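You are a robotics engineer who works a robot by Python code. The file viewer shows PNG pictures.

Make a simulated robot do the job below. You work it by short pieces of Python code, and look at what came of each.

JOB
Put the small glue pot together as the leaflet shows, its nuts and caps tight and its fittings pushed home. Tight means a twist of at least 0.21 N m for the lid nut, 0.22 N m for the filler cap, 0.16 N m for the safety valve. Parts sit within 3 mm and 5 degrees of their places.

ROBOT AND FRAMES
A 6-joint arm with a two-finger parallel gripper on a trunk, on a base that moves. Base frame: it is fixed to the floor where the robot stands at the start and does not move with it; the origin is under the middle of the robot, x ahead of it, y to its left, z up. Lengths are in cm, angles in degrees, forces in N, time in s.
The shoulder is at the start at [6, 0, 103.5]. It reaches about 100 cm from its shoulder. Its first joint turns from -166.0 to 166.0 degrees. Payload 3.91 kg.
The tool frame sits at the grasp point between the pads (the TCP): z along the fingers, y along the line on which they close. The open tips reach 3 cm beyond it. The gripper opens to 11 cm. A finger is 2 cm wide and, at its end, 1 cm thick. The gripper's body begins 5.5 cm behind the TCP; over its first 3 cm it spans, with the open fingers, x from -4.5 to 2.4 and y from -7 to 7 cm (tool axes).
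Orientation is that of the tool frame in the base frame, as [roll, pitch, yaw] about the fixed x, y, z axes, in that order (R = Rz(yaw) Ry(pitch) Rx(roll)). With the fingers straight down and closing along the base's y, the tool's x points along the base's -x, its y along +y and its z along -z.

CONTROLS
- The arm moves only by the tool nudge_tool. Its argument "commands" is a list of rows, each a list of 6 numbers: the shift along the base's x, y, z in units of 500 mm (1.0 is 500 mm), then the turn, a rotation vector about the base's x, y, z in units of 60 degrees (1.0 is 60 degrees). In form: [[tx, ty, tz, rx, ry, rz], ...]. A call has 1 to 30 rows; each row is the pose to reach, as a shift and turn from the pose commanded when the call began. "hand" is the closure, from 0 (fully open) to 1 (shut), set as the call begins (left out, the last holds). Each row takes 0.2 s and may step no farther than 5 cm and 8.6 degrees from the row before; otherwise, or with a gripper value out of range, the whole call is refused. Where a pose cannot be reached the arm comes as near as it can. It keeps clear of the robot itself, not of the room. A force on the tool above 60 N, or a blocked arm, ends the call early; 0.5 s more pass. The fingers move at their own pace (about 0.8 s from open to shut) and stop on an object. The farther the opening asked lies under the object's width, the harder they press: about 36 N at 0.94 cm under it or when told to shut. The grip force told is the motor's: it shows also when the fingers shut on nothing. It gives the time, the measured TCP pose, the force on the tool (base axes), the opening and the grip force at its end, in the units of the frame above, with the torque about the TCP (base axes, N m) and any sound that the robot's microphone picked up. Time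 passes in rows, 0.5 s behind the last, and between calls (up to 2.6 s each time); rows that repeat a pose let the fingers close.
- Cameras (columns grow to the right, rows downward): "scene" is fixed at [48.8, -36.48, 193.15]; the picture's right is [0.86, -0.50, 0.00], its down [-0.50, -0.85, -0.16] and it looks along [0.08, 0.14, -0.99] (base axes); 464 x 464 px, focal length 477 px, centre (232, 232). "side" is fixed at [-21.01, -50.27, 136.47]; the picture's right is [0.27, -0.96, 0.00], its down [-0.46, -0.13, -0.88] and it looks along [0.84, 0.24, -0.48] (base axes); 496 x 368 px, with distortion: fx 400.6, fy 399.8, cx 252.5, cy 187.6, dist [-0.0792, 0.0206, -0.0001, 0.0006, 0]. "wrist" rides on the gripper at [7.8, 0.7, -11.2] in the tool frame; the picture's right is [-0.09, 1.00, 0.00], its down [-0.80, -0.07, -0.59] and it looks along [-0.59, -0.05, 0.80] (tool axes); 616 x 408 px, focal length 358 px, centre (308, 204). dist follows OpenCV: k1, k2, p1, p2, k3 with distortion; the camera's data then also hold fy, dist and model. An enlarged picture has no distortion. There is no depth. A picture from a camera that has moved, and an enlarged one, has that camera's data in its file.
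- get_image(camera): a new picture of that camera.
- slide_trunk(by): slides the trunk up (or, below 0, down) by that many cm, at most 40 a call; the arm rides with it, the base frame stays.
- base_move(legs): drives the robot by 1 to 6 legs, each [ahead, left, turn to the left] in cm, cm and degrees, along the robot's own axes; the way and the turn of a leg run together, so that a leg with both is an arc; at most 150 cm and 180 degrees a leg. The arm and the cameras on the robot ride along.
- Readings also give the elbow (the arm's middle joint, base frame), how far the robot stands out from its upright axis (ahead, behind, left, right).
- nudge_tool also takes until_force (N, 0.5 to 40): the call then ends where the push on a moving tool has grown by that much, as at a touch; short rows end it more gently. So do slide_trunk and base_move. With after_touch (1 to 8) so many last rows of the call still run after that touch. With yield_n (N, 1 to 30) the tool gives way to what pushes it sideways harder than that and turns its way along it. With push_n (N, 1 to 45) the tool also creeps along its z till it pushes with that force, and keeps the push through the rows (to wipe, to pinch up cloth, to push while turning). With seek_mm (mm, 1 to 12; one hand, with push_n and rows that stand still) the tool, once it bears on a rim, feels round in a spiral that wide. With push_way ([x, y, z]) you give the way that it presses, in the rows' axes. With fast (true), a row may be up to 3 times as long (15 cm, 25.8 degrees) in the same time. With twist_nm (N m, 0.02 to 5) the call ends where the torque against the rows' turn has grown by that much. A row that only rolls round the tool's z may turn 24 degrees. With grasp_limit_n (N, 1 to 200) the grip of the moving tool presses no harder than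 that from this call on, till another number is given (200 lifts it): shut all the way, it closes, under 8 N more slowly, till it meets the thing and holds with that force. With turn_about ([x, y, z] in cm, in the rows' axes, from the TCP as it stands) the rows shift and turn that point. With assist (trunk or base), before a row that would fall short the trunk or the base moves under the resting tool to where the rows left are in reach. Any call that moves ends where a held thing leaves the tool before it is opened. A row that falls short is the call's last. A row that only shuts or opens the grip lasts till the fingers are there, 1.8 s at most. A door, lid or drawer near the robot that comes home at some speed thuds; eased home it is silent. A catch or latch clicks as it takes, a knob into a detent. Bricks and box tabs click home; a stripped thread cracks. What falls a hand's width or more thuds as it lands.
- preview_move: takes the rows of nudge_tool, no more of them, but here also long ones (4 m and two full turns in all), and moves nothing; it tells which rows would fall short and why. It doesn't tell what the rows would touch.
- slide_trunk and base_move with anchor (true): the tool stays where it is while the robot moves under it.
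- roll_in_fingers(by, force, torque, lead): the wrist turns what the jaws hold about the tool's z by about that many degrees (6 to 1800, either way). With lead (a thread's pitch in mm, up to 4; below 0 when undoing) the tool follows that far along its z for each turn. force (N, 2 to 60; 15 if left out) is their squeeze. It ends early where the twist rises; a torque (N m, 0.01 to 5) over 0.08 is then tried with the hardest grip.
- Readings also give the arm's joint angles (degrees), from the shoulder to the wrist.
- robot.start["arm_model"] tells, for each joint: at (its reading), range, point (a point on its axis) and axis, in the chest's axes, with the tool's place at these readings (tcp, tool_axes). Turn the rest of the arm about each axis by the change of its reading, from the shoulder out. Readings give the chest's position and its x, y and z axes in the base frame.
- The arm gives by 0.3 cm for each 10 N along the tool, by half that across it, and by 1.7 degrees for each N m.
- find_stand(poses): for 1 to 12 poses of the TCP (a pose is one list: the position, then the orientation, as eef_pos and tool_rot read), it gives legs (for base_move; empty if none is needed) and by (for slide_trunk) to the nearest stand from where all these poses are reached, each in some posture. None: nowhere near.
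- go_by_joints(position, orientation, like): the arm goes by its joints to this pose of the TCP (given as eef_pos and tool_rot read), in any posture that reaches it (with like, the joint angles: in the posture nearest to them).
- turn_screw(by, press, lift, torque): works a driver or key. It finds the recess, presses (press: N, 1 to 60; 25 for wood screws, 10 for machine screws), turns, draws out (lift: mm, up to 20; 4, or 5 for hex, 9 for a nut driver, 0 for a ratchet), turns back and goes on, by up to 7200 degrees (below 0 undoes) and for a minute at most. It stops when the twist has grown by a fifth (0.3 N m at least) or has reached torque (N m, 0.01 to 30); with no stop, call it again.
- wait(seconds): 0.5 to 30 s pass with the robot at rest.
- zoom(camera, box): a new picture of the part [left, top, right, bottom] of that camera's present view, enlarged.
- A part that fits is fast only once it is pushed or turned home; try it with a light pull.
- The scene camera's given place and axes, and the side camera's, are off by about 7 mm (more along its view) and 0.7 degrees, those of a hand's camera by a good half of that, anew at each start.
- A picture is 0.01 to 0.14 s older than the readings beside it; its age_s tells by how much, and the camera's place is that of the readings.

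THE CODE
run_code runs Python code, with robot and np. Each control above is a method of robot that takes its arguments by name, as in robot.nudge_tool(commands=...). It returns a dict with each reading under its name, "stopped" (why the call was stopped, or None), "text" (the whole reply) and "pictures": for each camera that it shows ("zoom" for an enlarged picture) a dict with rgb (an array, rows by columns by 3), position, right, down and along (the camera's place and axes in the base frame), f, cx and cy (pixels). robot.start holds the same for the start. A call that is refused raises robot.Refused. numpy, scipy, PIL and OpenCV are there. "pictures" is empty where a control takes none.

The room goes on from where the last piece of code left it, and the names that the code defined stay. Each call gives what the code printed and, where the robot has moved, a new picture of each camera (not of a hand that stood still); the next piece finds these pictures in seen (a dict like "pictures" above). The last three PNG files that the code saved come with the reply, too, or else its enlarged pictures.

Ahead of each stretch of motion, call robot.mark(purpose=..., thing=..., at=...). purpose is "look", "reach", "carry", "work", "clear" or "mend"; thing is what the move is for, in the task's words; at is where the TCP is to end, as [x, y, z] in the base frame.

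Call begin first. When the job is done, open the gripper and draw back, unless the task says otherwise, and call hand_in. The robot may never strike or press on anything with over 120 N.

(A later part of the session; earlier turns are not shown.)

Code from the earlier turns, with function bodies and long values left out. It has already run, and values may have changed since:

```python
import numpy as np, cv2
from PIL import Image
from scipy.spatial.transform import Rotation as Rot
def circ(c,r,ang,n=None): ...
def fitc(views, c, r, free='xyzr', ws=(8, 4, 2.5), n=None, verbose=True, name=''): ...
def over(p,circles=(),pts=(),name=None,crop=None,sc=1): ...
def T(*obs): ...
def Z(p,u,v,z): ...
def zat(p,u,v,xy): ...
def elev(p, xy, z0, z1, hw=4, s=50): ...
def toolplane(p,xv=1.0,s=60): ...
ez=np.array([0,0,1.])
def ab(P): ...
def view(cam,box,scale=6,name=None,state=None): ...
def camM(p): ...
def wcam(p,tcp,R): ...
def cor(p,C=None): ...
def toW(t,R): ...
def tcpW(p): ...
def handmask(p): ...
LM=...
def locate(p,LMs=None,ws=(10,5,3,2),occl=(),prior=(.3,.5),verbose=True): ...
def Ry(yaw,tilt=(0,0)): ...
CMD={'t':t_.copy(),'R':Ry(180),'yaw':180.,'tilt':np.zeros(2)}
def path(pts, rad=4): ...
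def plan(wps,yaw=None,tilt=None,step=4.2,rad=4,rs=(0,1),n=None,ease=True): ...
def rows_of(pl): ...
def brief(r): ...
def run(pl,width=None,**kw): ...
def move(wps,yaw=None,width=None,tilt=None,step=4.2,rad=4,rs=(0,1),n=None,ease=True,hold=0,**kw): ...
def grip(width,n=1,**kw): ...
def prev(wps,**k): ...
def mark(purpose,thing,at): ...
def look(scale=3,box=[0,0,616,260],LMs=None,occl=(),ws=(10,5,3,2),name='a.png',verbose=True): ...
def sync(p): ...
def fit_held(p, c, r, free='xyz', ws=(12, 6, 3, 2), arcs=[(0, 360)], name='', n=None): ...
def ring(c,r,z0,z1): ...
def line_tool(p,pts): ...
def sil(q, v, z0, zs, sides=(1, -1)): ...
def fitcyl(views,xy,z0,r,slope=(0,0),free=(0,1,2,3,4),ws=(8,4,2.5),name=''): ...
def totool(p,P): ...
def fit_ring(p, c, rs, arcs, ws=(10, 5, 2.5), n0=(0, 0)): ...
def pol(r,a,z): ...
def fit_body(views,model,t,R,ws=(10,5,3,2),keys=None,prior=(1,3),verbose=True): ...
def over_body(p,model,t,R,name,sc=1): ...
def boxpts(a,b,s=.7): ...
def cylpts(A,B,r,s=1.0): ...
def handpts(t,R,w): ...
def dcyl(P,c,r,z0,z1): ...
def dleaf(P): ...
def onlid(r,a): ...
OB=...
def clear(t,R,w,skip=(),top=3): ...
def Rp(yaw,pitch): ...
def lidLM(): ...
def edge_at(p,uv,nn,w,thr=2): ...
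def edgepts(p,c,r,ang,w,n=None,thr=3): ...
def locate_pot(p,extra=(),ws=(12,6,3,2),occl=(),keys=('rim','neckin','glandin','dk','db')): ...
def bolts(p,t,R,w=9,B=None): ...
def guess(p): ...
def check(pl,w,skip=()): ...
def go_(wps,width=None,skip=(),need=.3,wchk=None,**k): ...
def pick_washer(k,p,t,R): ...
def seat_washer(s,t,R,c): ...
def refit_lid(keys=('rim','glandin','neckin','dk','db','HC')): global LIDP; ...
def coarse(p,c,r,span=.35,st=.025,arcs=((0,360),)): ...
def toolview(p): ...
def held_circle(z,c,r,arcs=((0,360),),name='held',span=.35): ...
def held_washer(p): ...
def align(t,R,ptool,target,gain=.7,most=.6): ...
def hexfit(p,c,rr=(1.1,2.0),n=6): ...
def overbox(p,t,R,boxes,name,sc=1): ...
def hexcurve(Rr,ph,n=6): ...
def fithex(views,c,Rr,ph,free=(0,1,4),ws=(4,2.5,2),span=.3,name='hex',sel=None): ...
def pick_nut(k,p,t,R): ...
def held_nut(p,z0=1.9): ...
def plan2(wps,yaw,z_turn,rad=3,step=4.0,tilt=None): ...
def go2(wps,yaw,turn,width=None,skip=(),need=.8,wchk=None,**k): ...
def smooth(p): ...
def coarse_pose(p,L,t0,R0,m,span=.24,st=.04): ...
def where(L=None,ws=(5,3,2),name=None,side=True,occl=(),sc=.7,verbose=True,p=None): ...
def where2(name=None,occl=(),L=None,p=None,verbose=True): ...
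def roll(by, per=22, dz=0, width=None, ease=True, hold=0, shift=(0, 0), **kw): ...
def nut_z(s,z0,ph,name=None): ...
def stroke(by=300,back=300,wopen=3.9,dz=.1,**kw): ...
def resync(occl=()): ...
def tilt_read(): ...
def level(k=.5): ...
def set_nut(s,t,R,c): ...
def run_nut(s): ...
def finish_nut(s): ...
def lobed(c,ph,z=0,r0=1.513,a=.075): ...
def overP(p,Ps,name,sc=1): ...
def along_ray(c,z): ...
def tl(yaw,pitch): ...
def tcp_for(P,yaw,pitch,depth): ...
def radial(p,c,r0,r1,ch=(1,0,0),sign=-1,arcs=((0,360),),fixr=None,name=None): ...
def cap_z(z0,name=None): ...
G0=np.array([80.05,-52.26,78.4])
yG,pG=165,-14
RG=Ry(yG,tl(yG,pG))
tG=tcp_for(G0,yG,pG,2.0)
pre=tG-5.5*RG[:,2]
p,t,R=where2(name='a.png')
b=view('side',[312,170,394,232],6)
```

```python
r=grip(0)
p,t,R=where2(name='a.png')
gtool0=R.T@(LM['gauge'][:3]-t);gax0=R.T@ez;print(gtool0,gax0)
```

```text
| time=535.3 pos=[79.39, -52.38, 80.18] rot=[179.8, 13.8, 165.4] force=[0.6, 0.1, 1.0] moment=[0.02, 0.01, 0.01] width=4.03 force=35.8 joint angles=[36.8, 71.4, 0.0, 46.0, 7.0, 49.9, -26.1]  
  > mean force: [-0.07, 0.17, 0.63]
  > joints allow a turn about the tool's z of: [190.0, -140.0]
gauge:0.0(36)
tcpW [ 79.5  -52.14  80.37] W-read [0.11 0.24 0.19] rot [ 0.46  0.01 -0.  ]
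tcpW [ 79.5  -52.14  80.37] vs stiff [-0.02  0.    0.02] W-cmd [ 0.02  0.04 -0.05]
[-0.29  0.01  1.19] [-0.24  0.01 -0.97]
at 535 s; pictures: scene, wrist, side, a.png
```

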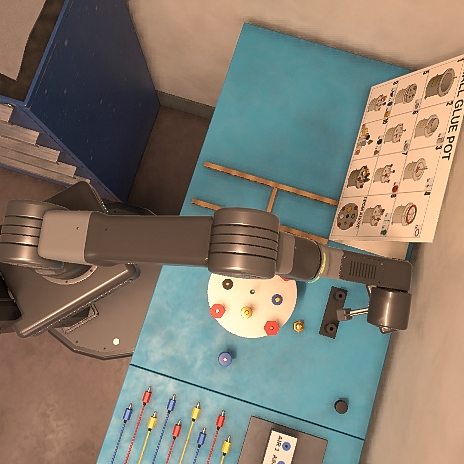

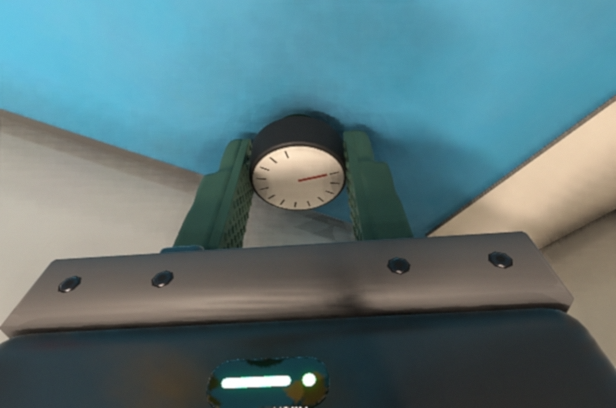

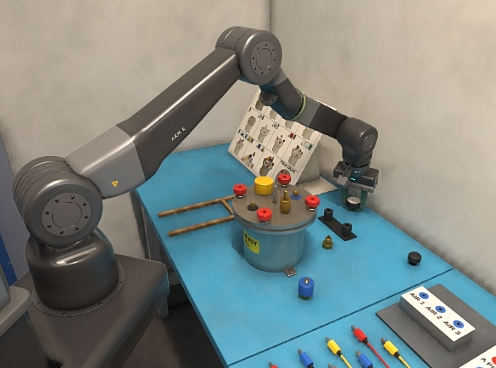

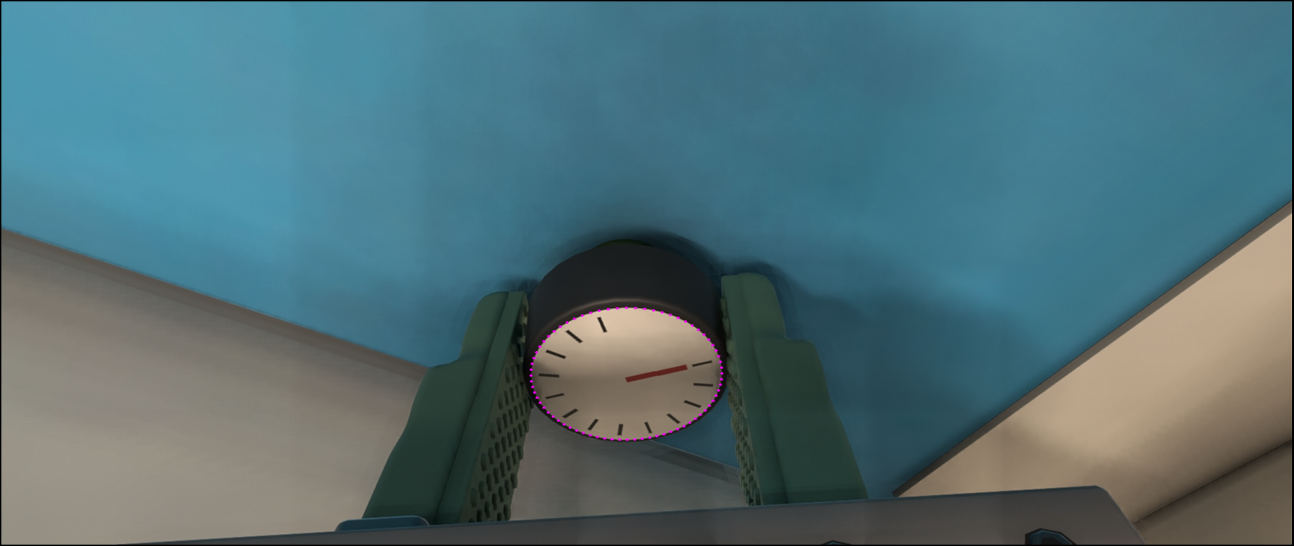

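```python
CMD['t']=t.copy();LMG=LM.pop('gauge');OB.pop('gauge')
K=lidLM()['dk'];gb=gtool0-3.28*gax0   # gauge's mouth in the tool frame
tK=np.r_[K[:2],92.55]-RG@gb;print(tK)
mark('carry','gauge',tK-[0,0,2.15])
r=go2([t+[-.3,0,3],[73,-47.5,99],[64,-41,101.8],np.r_[tK[:2],101.8],tK],yG,(0,1),skip=(),need=.8,rad=3.5,step=4,wchk=4.1)
GOC=[np.array([gtool0+ (Rot.align_vectors([gax0],[[0,0,1]])[0].as_matrix()@np.array([2.2*np.cos(a),2.2*np.sin(a),z])) for a in np.linspace(0,6.28,24) for z in (0.1,-1.8)]),np.array([gtool0+ (Rot.align_vectors([gax0],[[0,0,1]])[0].as_matrix()@np.array([1.2*np.cos(a),1.2*np.sin(a),z])) for a in np.linspace(0,6.28,24) for z in (-1.7,-3.4)])]
p,t,R=where2(name='a.png',occl=GOC)
b=view('side',[228,172,310,234],6);Image.fromarray(b['rgb']).resize((984,744)).save('b.png')
```

```text
[ 50.37 -30.49  96.92]
clearance [((1.8, 'finger', 'nutA'), 15), ((2.4, 'body', 'wall'), 0), ((2.6, 'finger', 'nutD'), 14)] rows 16
| time=539.1 pos=[50.16, -30.77, 96.72] rot=[179.9, 13.9, 165.4] force=[0.7, 0.5, -0.8] moment=[0.02, -0.01, 0.02] width=4.03 force=35.9 joint angles=[37.4, 20.0, 0.0, 112.7, 9.5, 34.9, -30.1]  
  > joints allow a turn about the tool's z of: [200.0, -140.0]
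rim:0.2(74)
tcpW [ 50.25 -30.72  96.92] W-read [0.09 0.05 0.2 ] rot [0.06 0.14 0.  ]
tcpW [ 50.25 -30.72  96.92] vs stiff [ 0.01 -0.    0.  ] W-cmd [-0.13 -0.23  0.  ]
at 539 s; pictures: scene, wrist, side, a.png, b.png
```

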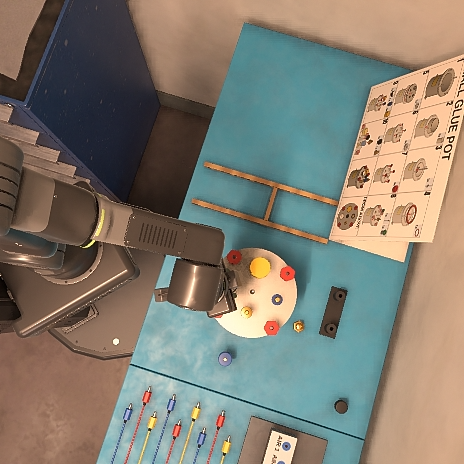

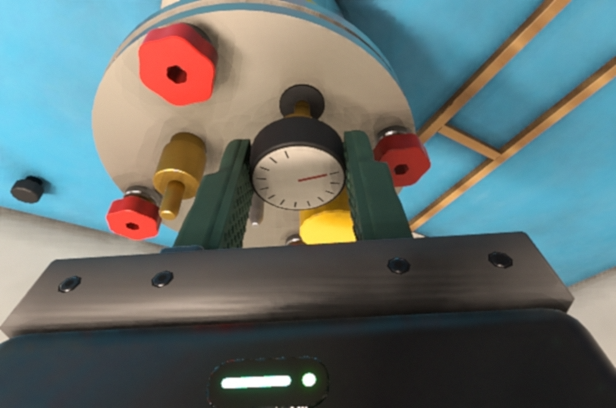

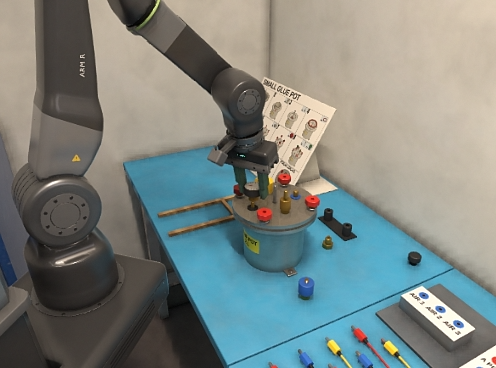

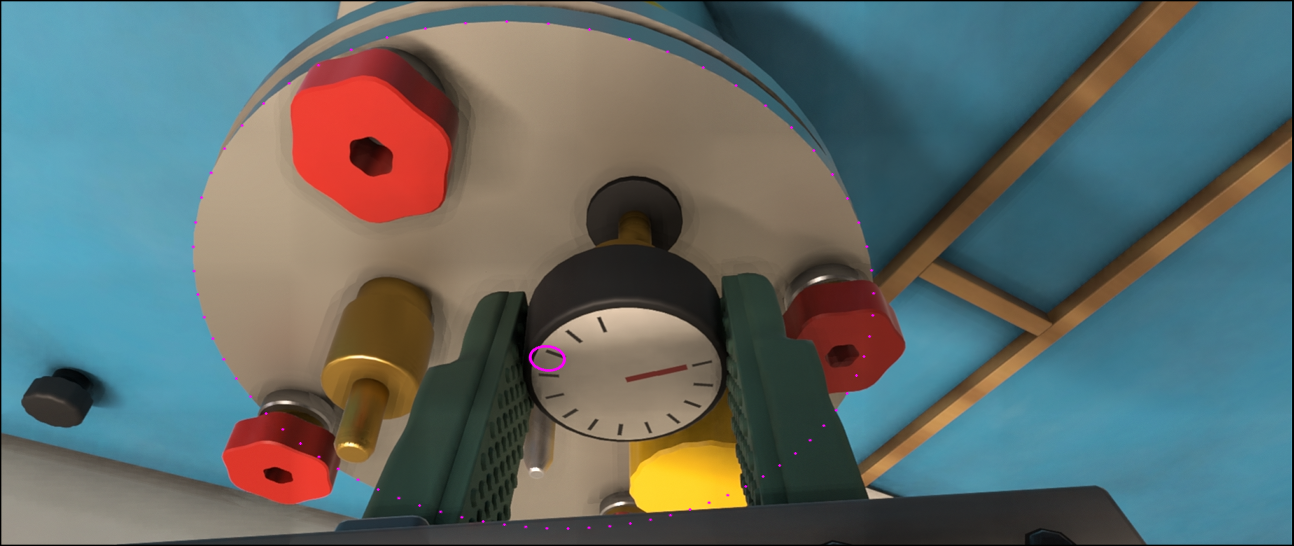

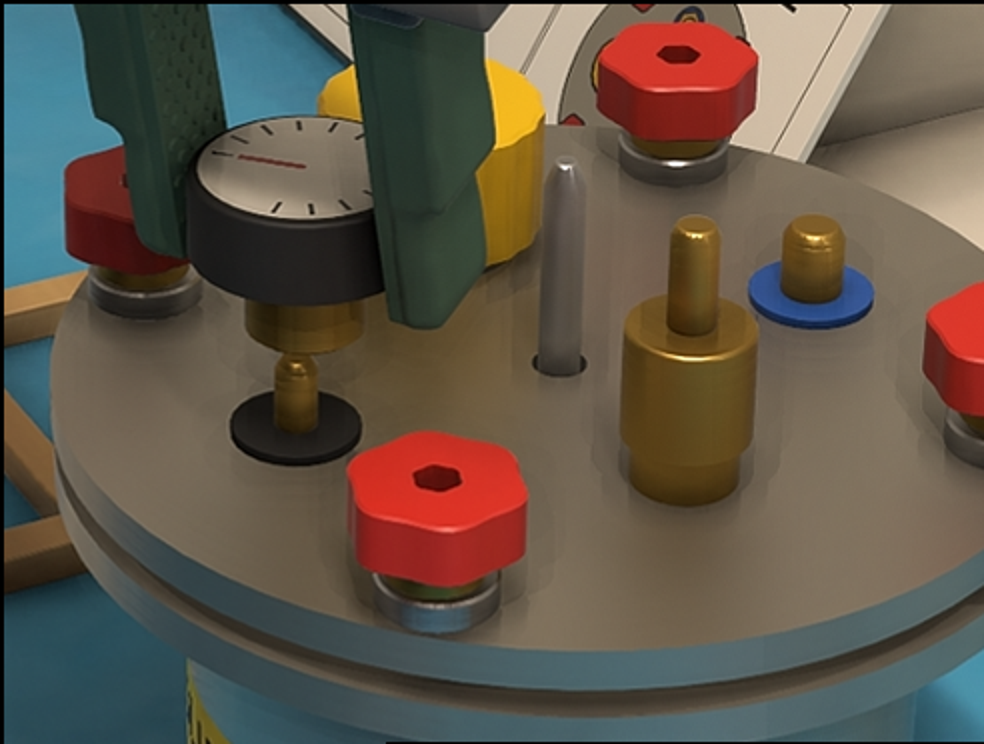

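```python
def relfit(p,b,c,r,arcsW=((0,360),),arcsS=((0,360),),name='',n=None):
    V=[(p,a0,a1) for a0,a1 in arcsW];S=[(b,a0,a1) for a0,a1 in arcsS]
    o1=fitc(V,c,r,'xy',(5,3,2),name=name+' wrist',n=n);o2=fitc(S,c,r,'xy',(3,2),name=name+' side',n=n);o3=fitc(V+S,c,r,'xyz',(3,2),name=name+' both',n=n);return o3
np.set_printoptions(precision=3)
d0=t+R@gtool0;print('pred dial',d0,'axis',R@gax0)
D=relfit(p,b,d0,1.905,arcsS=((-20,215),),name='dial')
Kk=relfit(p,b,K[:3],K[3],arcsW=((70,260),),arcsS=((30,340),),name='disc')
over(b,[D,Kk,np.r_[D[:2],D[2]-3.28,1.05]],name='b.png',sc=2)
```

```text
pred dial [ 50.793 -30.851  95.829] axis [0.001 0.009 1.   ]
dial wrist [50.792, -30.85, 95.829, 1.905] med 0.44 inl 1.00 n 120
dial side [50.785, -30.848, 95.829, 1.905] med 0.36 inl 0.85 n 73
dial both [50.795, -30.85, 95.825, 1.905] med 0.40 inl 0.93 n 196
disc wrist [50.889, -30.653, 90.404, 1.212] med 0.42 inl 0.83 n 53
disc side [50.979, -30.653, 90.404, 1.212] med 0.24 inl 0.95 n 63
disc both [50.873, -30.663, 90.439, 1.212] med 0.65 inl 0.84 n 112
at 539 s; pictures: b.png
```

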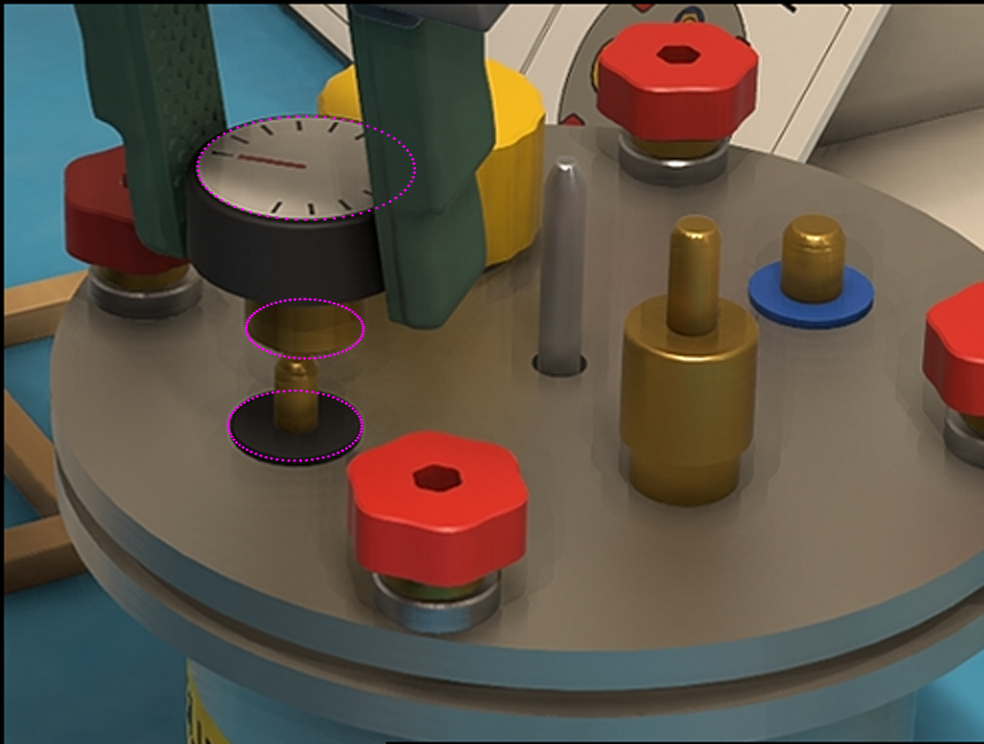

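```python
KN=np.array([50.91,-30.66])
CMD['t']=t.copy();e=KN-np.array([50.795,-30.845])
r=move([np.r_[t[:2]+.9*e,t[2]-.45]],n=2,ease=False)
p,t,R=where2(occl=GOC);CMD['t']=t.copy()
b=view('side',[228,172,310,234],6)
D=relfit(p,b,t+R@gtool0,1.905,arcsS=((-20,215),),name='dial')
over(b,[D,np.r_[KN,90.4,1.21],np.r_[D[:2],D[2]-3.2,1.05]],name='b.png',sc=2)
```

```text
| time=539.9 pos=[50.31, -30.73, 96.37] rot=[179.9, 13.9, 165.4] force=[-0.6, -0.4, -0.9] moment=[-0.01, 0.0, 0.0] width=4.03 force=36.7 joint angles=[37.0, 20.5, 0.0, 113.1, 9.6, 33.8, -29.9]  
  > joints allow a turn about the tool's z of: [200.0, -140.0]
rim:0.2(75)
tcpW [ 50.405 -30.515  96.448] W-read [0.095 0.215 0.078] rot [0.01  0.11  0.011]
tcpW [ 50.405 -30.515  96.448] vs stiff [0.008 0.001 0.   ] W-cmd [ 0.055  0.04  -0.02 ]
dial wrist [50.951, -30.644, 95.36, 1.905] med 0.44 inl 1.00 n 120
dial side [50.927, -30.646, 95.36, 1.905] med 0.32 inl 0.83 n 77
dial both [50.957, -30.646, 95.351, 1.905] med 0.44 inl 0.93 n 197
at 540 s; pictures: scene, wrist, side, b.png
```

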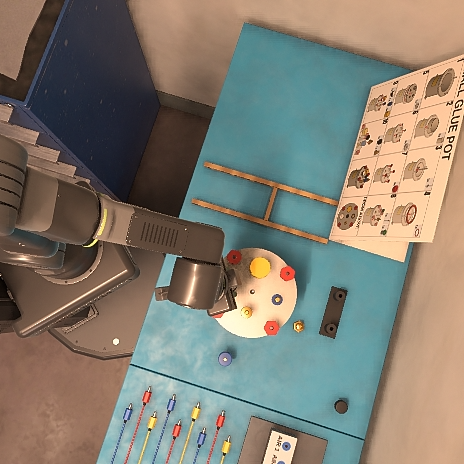

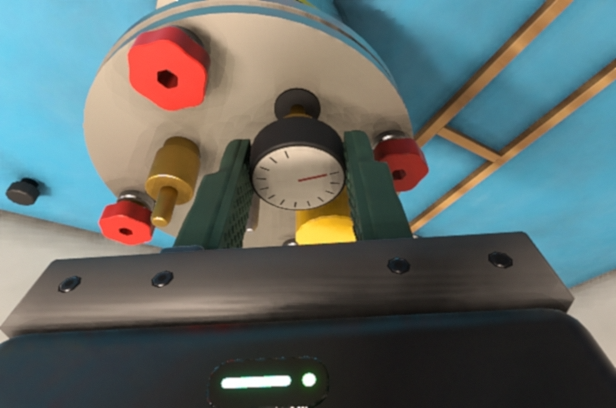

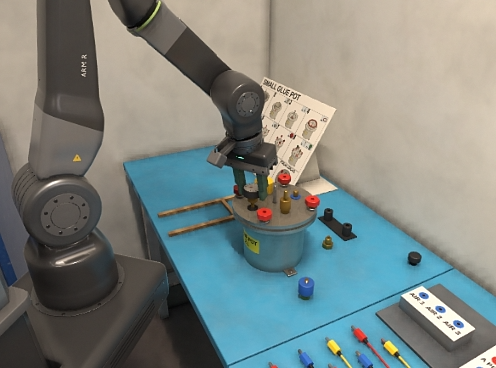

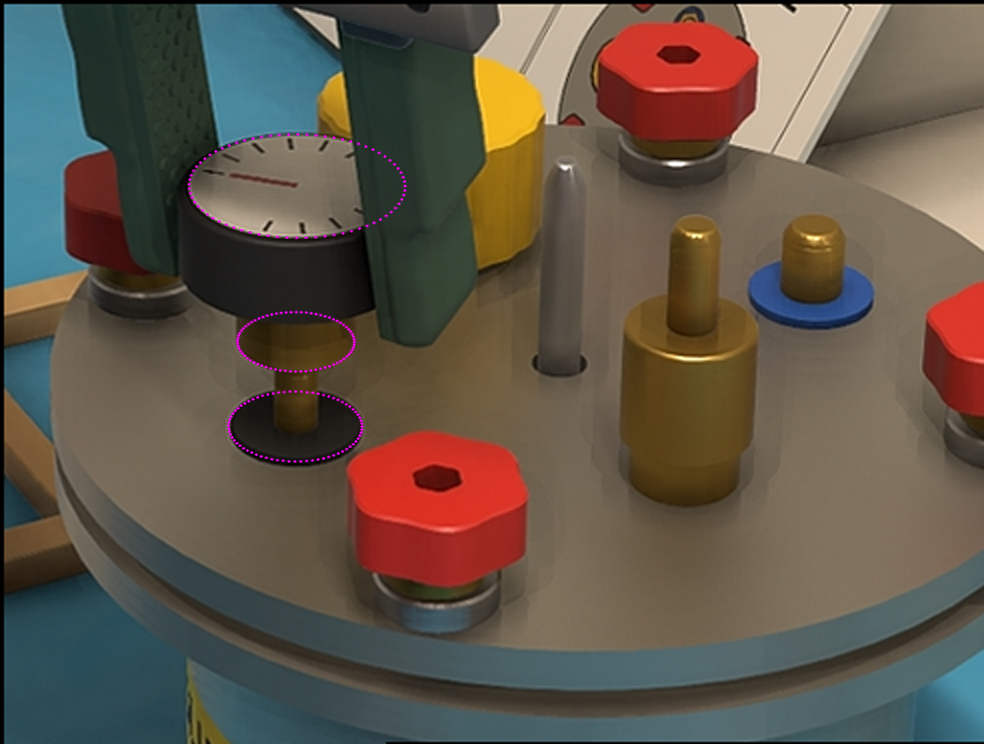

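```python
mark('work','gauge',t-[0,0,1.75])
r=move([t+[-.02,0,-2.1]],n=9,ease=False,until_force=6)
print(r['text'][-300:])
p,t,R=where2(occl=GOC);
b=view('side',[228,172,310,234],6)
D=relfit(p,b,t+R@gtool0,1.905,arcsS=((-20,215),),name='dial')
over(b,[D,np.r_[KN,90.4,1.21]],name='b.png',sc=2)
```

```text
| time=542.1 pos=[50.35, -30.56, 94.64] rot=[179.6, 13.9, 165.4] force=[-1.7, -5.1, -3.3] moment=[0.02, 0.02, -0.12] width=4.03 force=36.5 joint angles=[37.2, 22.8, 0.0, 113.8, 10.9, 31.1, -31.3] STOP: stopped in row 9: the force on the tool changed by as much as was asked; the commanded pose now lies on the row's line, as far along as the tool got
  > joints allow a turn about the tool's z of: [200.0, -140.0]
  > heard: snap
  > stopped in row 9: the force on the tool changed by as much as was asked; the commanded pose now lies on the row's line, as far along as the tool got
28.0, 28.0, 31.6]
chest position: [17.57, -4.9, 103.4]
chest axes: [[1.0, -0.0004, -0.0003], [0.0004, 1.0, 0.0012], [0.0003, -0.0012, 1.0]]
heard: snap
stopped in row 9: the force on the tool changed by as much as was asked; the commanded pose now lies on the row's line, as far along as the tool got
rim:0.2(76)
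tcpW [ 50.382 -30.541  94.793] W-read [0.032 0.019 0.153] rot [0.021 0.175 0.011]
tcpW [ 50.382 -30.541  94.793] vs stiff [ 0.009 -0.    -0.003] W-cmd [-0.098 -0.131  0.033]
dial wrist [50.934, -30.673, 93.704, 1.905] med 0.09 inl 1.00 n 120
dial side [50.906, -30.677, 93.704, 1.905] med 0.12 inl 1.00 n 72
dial both [50.944, -30.676, 93.692, 1.905] med 0.14 inl 1.00 n 191
at 542 s; pictures: scene, wrist, side, b.png
```

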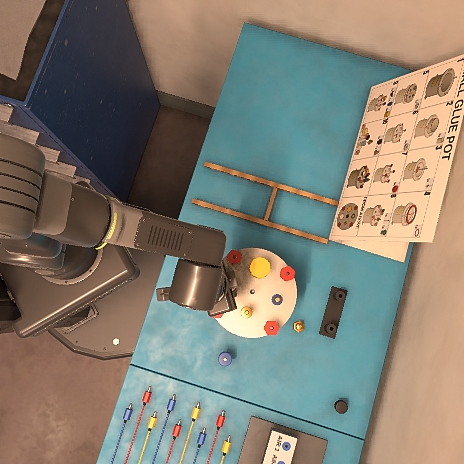

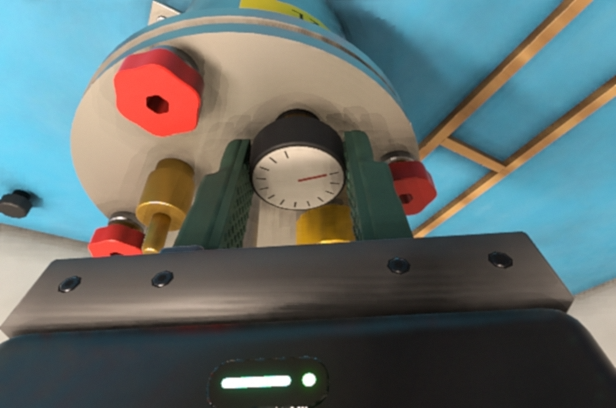

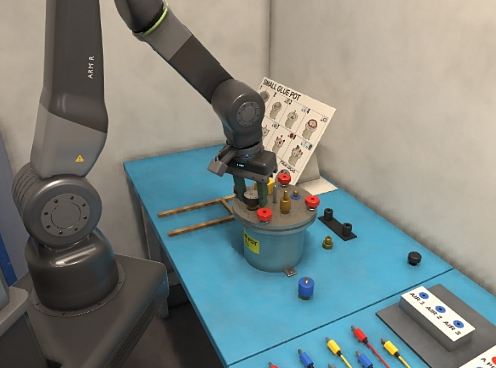

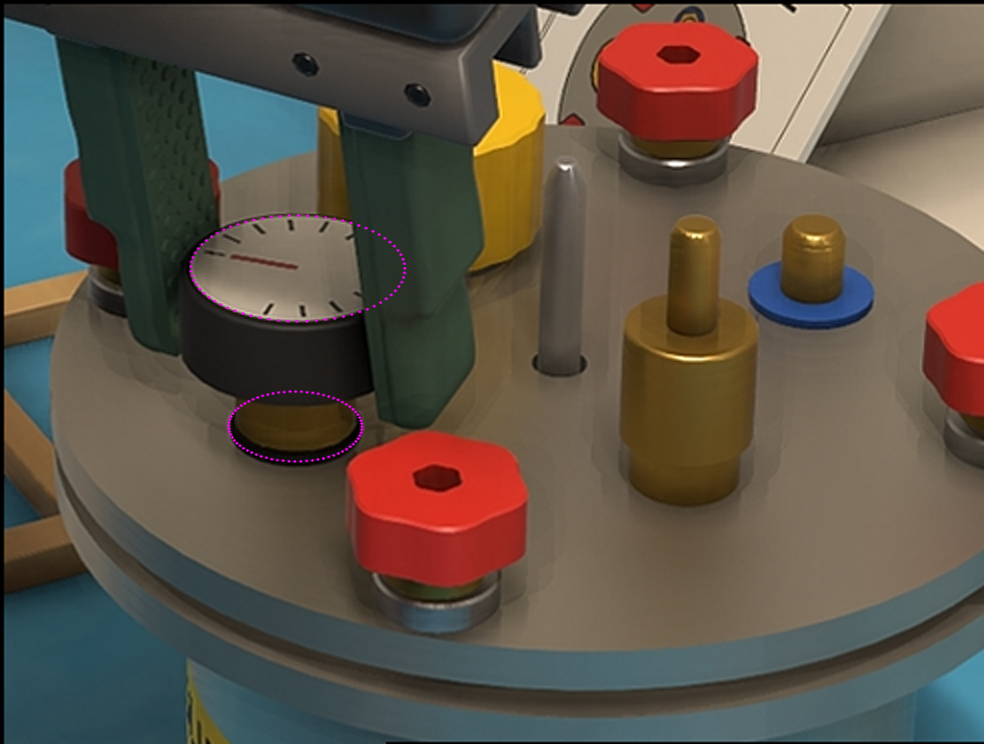

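```python
CMD['t']=t.copy();CMD.pop('lost',None);t0_=t+[-.02,-.06,0]
r=move([t0_+[0,0,-.5]],n=2,ease=False,hold=2)
p,t,R=where2(occl=GOC,verbose=False)
r=move([t0_+[0,0,.12]],n=2,ease=False,hold=2)
p,t,R=where2(occl=GOC,verbose=False)
b=view('side',[228,172,310,234],6)
D=relfit(p,b,t+R@gtool0,1.905,arcsS=((-20,215),),name='dial')
over(b,[D,np.r_[KN,90.4,1.21]],name='b.png',sc=2)
```

```text
| time=543.0 pos=[50.35, -30.56, 94.64] rot=[179.7, 14.1, 165.4] force=[-0.8, -1.4, 13.0] moment=[0.21, -0.01, 0.03] width=4.03 force=35.8 joint angles=[37.2, 23.0, 0.0, 113.7, 11.0, 30.9, -31.5]  
  > mean force: [-0.15, -2.78, 12.55]
  > joints allow a turn about the tool's z of: [200.0, -140.0]
tcpW [ 50.382 -30.537  94.783] vs stiff [ 0.009 -0.002  0.009] W-cmd [0.02  0.065 0.49 ]
| time=543.9 pos=[50.35, -30.56, 94.64] rot=[179.7, 14.1, 165.4] force=[-1.2, -3.1, -4.8] moment=[0.13, -0.15, -0.03] width=4.03 force=35.9 joint angles=[37.2, 22.8, 0.0, 113.8, 10.9, 30.9, -31.3]  
  > mean force: [-0.81, -3.2, -5.1]
  > joints allow a turn about the tool's z of: [200.0, -140.0]
tcpW [ 50.382 -30.536  94.791] vs stiff [ 0.014 -0.003 -0.004] W-cmd [ 0.02   0.065 -0.122]
dial wrist [50.938, -30.672, 93.703, 1.905] med 0.10 inl 1.00 n 120
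dial side [50.909, -30.678, 93.703, 1.905] med 0.13 inl 1.00 n 72
dial both [50.95, -30.676, 93.69, 1.905] med 0.13 inl 1.00 n 191
at 544 s; pictures: scene, wrist, side, b.png
```

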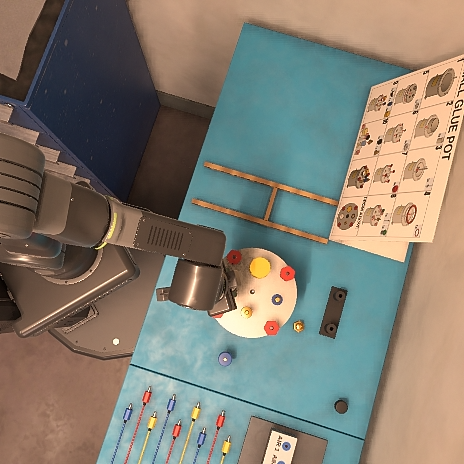

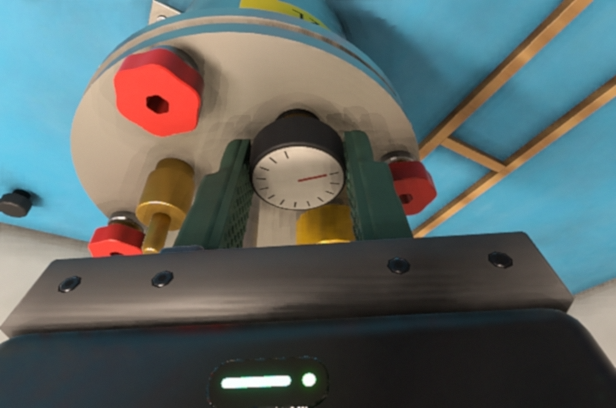

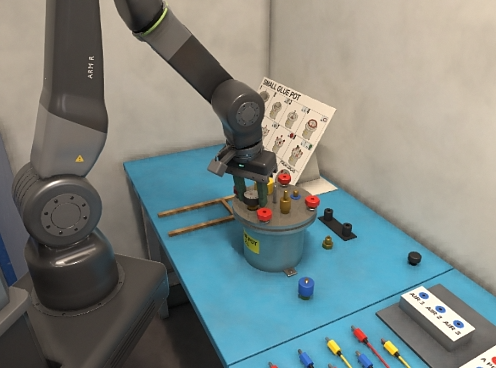

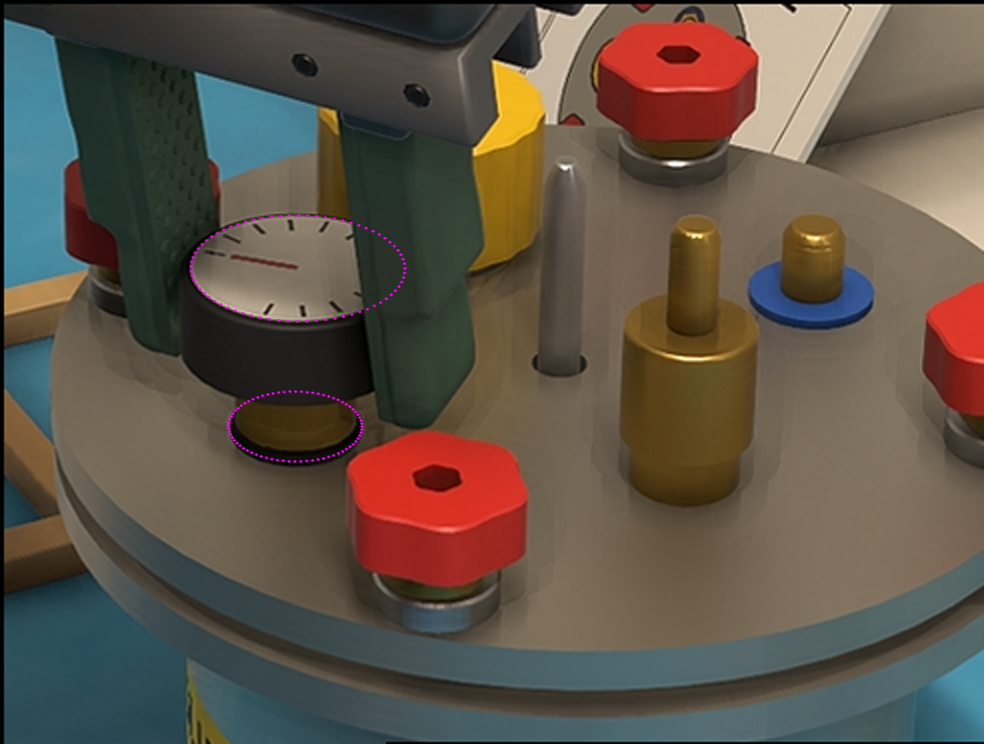

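```python
a=view('side',[265,255,347,317],6);b=view('side',[290,212,372,274],6);c=view('side',[373,228,455,290],6)
s=view('scene',[187,320,264,397],6)
Image.fromarray(np.vstack([np.hstack([a['rgb'],b['rgb']]),np.hstack([c['rgb'],s['rgb'][45:417,:462].repeat(1,1).take(np.arange(492)%462,axis=1)])])).save('a.png')
OB['gauge']=(KN,2.05,90.4,93.7);OB.pop('nipK')
R0=np.array([41.995,-44.605]);Bn=lidLM()['db']
for yaw in (150,165,180,195,210,225):
    print(yaw,clear(np.r_[R0,80.9],Ry(yaw),4.4,('reg',),2),clear(np.r_[Bn[:2],95.3],Ry(yaw),4.0,('nipB','flange'),2)[0])
```

```text
150 ([(-0.4, 'body', 'flange'), (2.0, 'fore', 'dipnip')], 43.4) [(1.0, 'finger', 'nutB'), (1.3, 'finger', 'nutC')]
165 ([(0.1, 'body', 'flange'), (2.0, 'fore', 'dipnip')], 43.4) [(1.3, 'finger', 'nutB'), (1.3, 'finger', 'nutC')]
180 ([(1.0, 'body', 'flange'), (2.0, 'fore', 'dipnip')], 43.4) [(1.8, 'finger', 'nutC'), (2.0, 'finger', 'nutB')]
195 ([(1.1, 'body', 'flange'), (2.0, 'fore', 'dipnip')], 43.4) [(1.8, 'finger', 'shaft'), (2.2, 'finger', 'neck')]
210 ([(1.7, 'body', 'flange'), (2.0, 'fore', 'dipnip')], 43.4) [(1.6, 'finger', 'shaft'), (2.3, 'finger', 'neck')]
225 ([(1.8, 'body', 'flange'), (2.0, 'fore', 'dipnip')], 43.4) [(1.7, 'finger', 'shaft'), (2.8, 'finger', 'neck')]
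at 544 s; pictures: a.png
```

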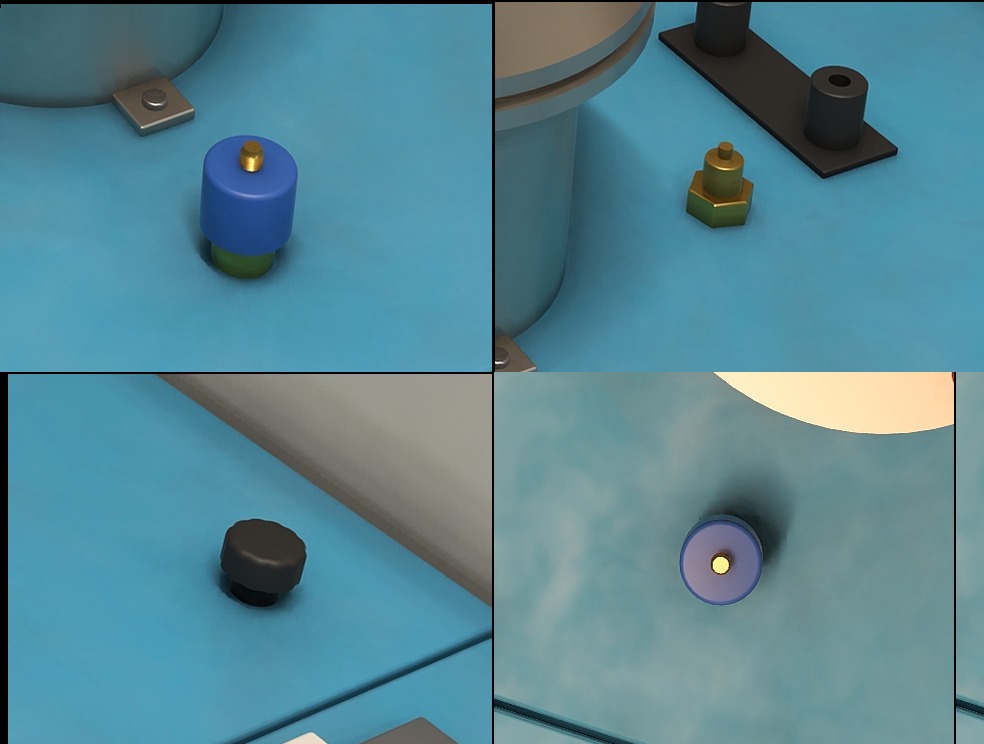

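```python
for yaw in (195,210,225):
  for pitch in (0,-6,-10,-14):
    R_=Ry(yaw,tl(yaw,pitch))
    print(yaw,pitch,clear(tcp_for(np.r_[R0,79.0],yaw,pitch,2.0),R_,4.4,('reg',),3)[0],clear(tcp_for(np.r_[Bn[:2],93.4],yaw,pitch,2.0),R_,4.0,('nipB','flange'),2)[0])
a=view('side',[265,255,347,317],6)
v=fitc([a],np.r_[R0,80.0],1.5,'zr',(6,3,2),name='reg top')
over(a,[v,np.r_[R0,77.3,1.6],np.r_[R0,76,1.1],np.r_[R0,81,.3]],name='a.png',sc=2)
```

```text
195 0 [(1.1, 'body', 'flange'), (2.1, 'fore', 'dipnip'), (3.4, 'body', 'nutD')] [(1.8, 'finger', 'shaft'), (2.2, 'finger', 'neck')]
195 -6 [(2.0, 'body', 'flange'), (4.4, 'body', 'nutD'), (4.5, 'fore', 'dipnip')] [(1.7, 'finger', 'shaft'), (2.2, 'finger', 'neck')]
195 -10 [(2.6, 'body', 'flange'), (5.0, 'body', 'nutD'), (5.3, 'body', 'pot')] [(1.5, 'finger', 'shaft'), (2.2, 'finger', 'neck')]
195 -14 [(3.2, 'body', 'flange'), (5.7, 'body', 'nutD'), (5.9, 'body', 'pot')] [(1.5, 'finger', 'shaft'), (2.1, 'finger', 'neck')]
210 0 [(1.7, 'body', 'flange'), (2.1, 'fore', 'dipnip'), (3.8, 'fore', 'diphead')] [(1.6, 'finger', 'shaft'), (2.3, 'finger', 'neck')]
210 -6 [(2.6, 'body', 'flange'), (4.7, 'fore', 'dipnip'), (4.9, 'body', 'nutD')] [(1.6, 'finger', 'shaft'), (2.3, 'finger', 'neck')]
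210 -10 [(3.3, 'body', 'flange'), (5.5, 'body', 'nutD'), (6.0, 'body', 'pot')] [(1.5, 'finger', 'shaft'), (2.2, 'finger', 'neck')]
210 -14 [(3.9, 'body', 'flange'), (6.1, 'body', 'nutD'), (6.6, 'body', 'pot')] [(1.5, 'finger', 'shaft'), (2.2, 'finger', 'neck')]
225 0 [(1.8, 'body', 'flange'), (2.1, 'fore', 'dipnip'), (3.8, 'fore', 'diphead')] [(1.7, 'finger', 'shaft'), (2.8, 'finger', 'neck')]
225 -6 [(2.7, 'body', 'flange'), (4.6, 'fore', 'dipnip'), (5.3, 'body', 'nutD')] [(1.7, 'finger', 'shaft'), (2.7, 'finger', 'neck')]
225 -10 [(3.3, 'body', 'flange'), (6.0, 'body', 'nutD'), (6.0, 'body', 'pot')] [(1.8, 'finger', 'shaft'), (2.6, 'finger', 'neck')]
225 -14 [(4.0, 'body', 'flange'), (6.6, 'body', 'nutD'), (6.7, 'body', 'pot')] [(1.8, 'finger', 'shaft'), (2.6, 'finger', 'neck')]
reg top [41.995, -44.605, 80.092, 1.574] med 0.44 inl 0.83 n 114
at 544 s; pictures: a.png
```

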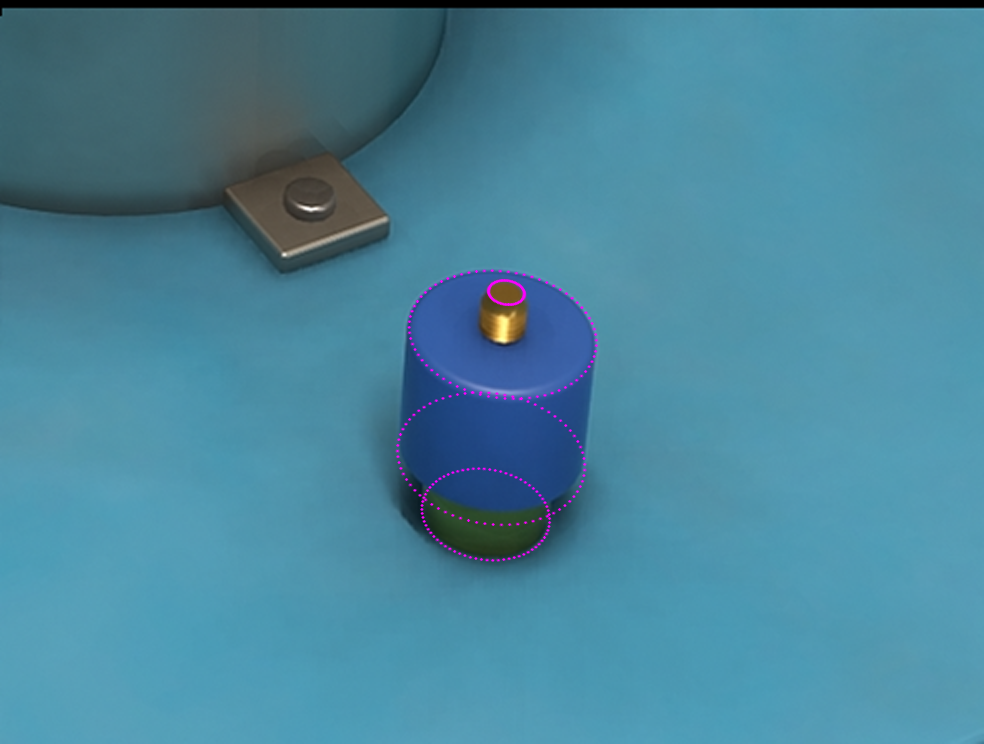

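```python
mark('clear','gauge',CMD['t']+[-1,0,4])
grip(4.75)
p,t,R=where2(occl=GOC,verbose=False);CMD['t']=t.copy()
yR,pR=205,-10;RR=Ry(yR,tl(yR,pR));Rc=np.r_[R0,78.9];tR=tcp_for(Rc,yR,pR,2.0);preR=tR-5.0*RR[:,2]
LM['regbody']=np.r_[R0,80.09,1.574]
mark('reach','regulator',tR)
r=go2([t-4.3*RG[:,2],[43.5,-39,99],preR-8*RR[:,2],preR],yR,(0.15,0.8),skip=('gauge',),need=.9,rad=3,tilt=tl(yR,pR))
p,t,R=where2(name='a.png',L={'regtop':LM['regtop'],'regbody':LM['regbody'],'rim':lidLM()['rim']})
b=view('side',[265,255,347,317],6);Image.fromarray(b['rgb']).resize((984,744)).save('b.png')
```

```text
| time=545.6 pos=[50.39, -30.52, 94.67] rot=[179.7, 14.0, 165.4] force=[-0.2, 0.3, -0.7] moment=[0.0, 0.03, 0.01] width=4.72 force=0.1 joint angles=[37.2, 22.9, 0.0, 113.7, 10.9, 31.1, -31.4]  
  > mean force: [0.0, -1.17, -1.01]
  > joints allow a turn about the tool's z of: [200.0, -140.0]
tcpW [ 50.419 -30.494  94.825] vs stiff [ 0.005 -0.003  0.008] W-cmd [ 0.057  0.108 -0.088]
clearance [((0.9, 'finger', 'nutA'), 0), ((2.0, 'finger', 'reg'), 9), ((2.4, 'finger', 'nutD'), 1)] rows 10
| time=548.0 pos=[40.8, -45.2, 85.68] rot=[-179.9, 10.1, -155.0] force=[0.2, 0.5, -0.5] moment=[0.02, -0.03, -0.01] width=4.72 force=0.0 joint angles=[63.4, 43.6, 0.0, 97.3, 15.8, 39.8, -100.7]  
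  > joints allow a turn about the tool's z of: [270.0, -70.0]
regtop:0.1(24) regbody:0.4(28)
tcpW [ 40.767 -45.16   85.886] W-read [-0.033  0.04   0.206] rot [-0.021 -0.26  -0.021]
tcpW [ 40.767 -45.16   85.886] vs stiff [-0.074 -0.025  0.06 ] W-cmd [-0.126 -0.041  0.093]
at 548 s; pictures: scene, wrist, side, a.png, b.png
```

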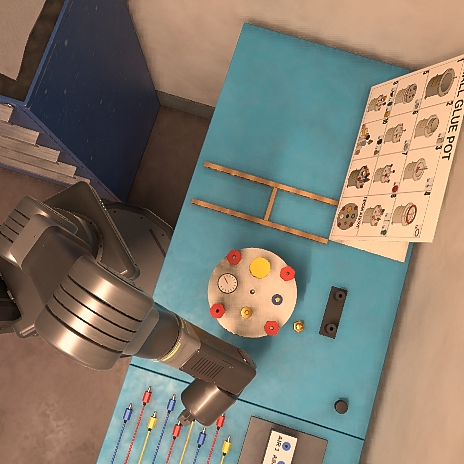

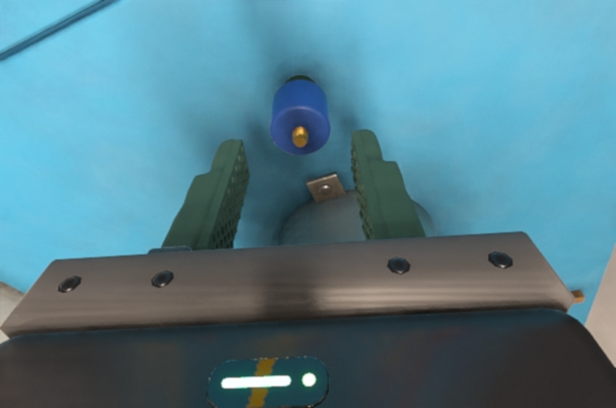

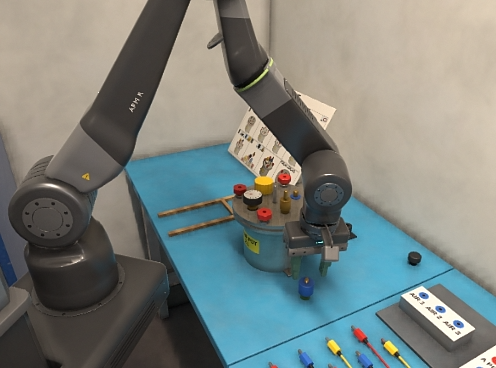

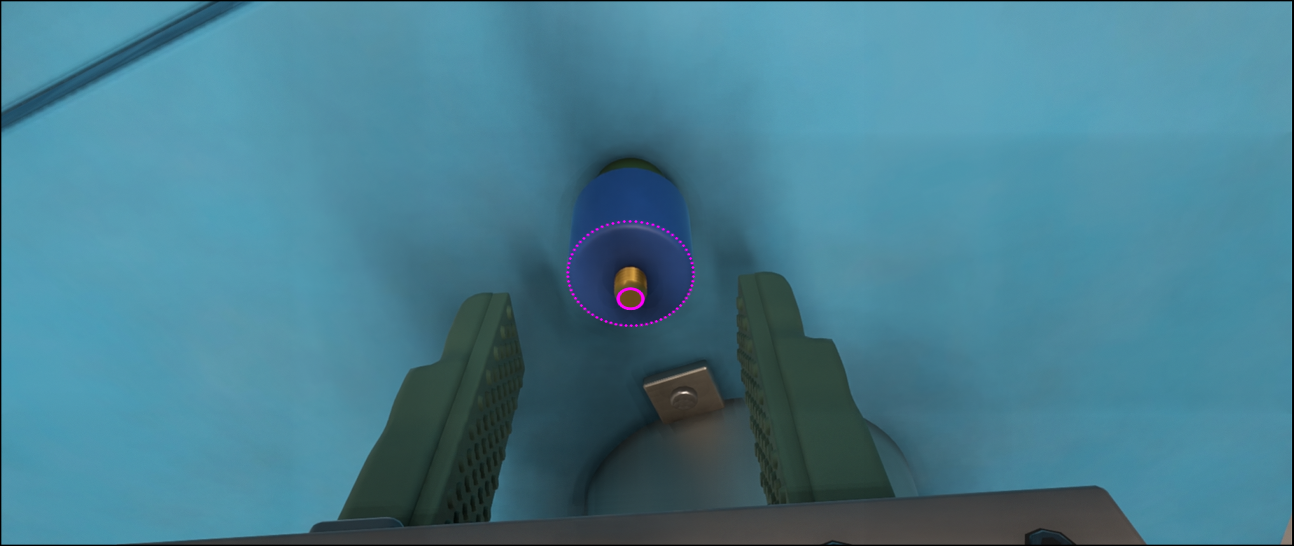

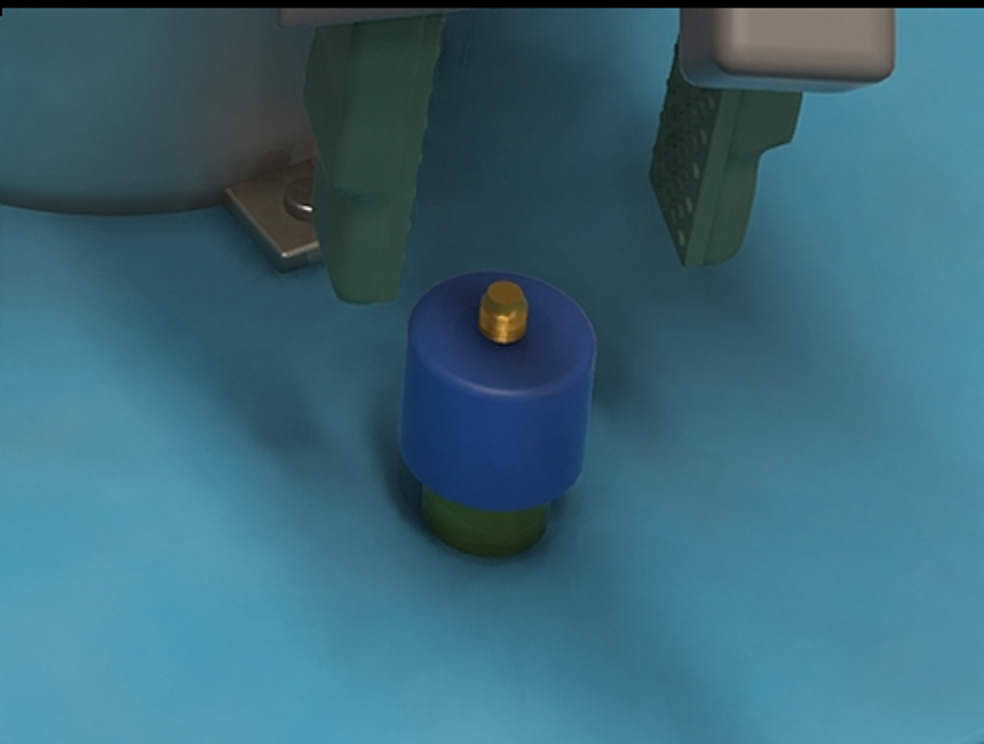

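```python
CMD['t']=t+[.04,.01,-.04]
r=move([tR],step=2.5)
LR={'regtop':LM['regtop'],'regbody':LM['regbody']}
p,t,R=where(L=LR);CMD['t']=t.copy()
e=R.T@(Rc-t);print('reg in tool',e)
if abs(e[1])<.15 and abs(e[0])<.3:
    r=grip(0)
    p,t,R=where(L=LR,name='a.png');CMD['t']=t.copy()
    rtool0=R.T@(LM['regtop'][:3]-t);rax0=R.T@ez;print(rtool0,rax0)
b=view('side',[265,255,347,317],6);over(b,LR.values(),name='b.png',sc=2)
```

```text
| time=549.3 pos=[41.75, -44.84, 80.84] rot=[-179.9, 10.0, -155.0] force=[-0.7, 0.5, 0.2] moment=[0.0, -0.05, 0.03] width=4.72 force=0.1 joint angles=[62.2, 49.8, 0.0, 97.0, 18.1, 33.9, -102.4]  
  > joints allow a turn about the tool's z of: [270.0, -70.0]
regtop:0.3(23) regbody:0.7(22) bolts None
tcpW [ 41.826 -44.734  80.977] -guess [-0.022 -0.059  0.051  0.004 -0.007 -0.   ] W-cmd [0.146 0.017 0.108] rot [-0.085 -0.049 -0.017]
reg in tool [0.156 0.049 2.082]
| time=550.3 pos=[41.77, -44.87, 80.89] rot=[179.8, 10.1, -154.6] force=[0.5, 1.2, 2.0] moment=[0.05, 0.01, -0.01] width=3.04 force=36.0 joint angles=[62.2, 49.8, 0.0, 96.8, 18.0, 34.3, -102.7]  
  > mean force: [0.15, 0.5, 0.66]
  > joints allow a turn about the tool's z of: [270.0, -70.0]
regtop:0.2(23) regbody:0.4(15) bolts [ 0.273 -0.491]
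tcpW [ 41.783 -44.706  81.057] -guess [-0.097 -0.055  0.002  0.001  0.     0.003] W-cmd [-0.043  0.029  0.079] rot [ 0.221 -0.006  0.438]
[-0.221  0.     0.099] [-0.175  0.003 -0.984]
at 550 s; pictures: scene, wrist, side, a.png, b.png
```

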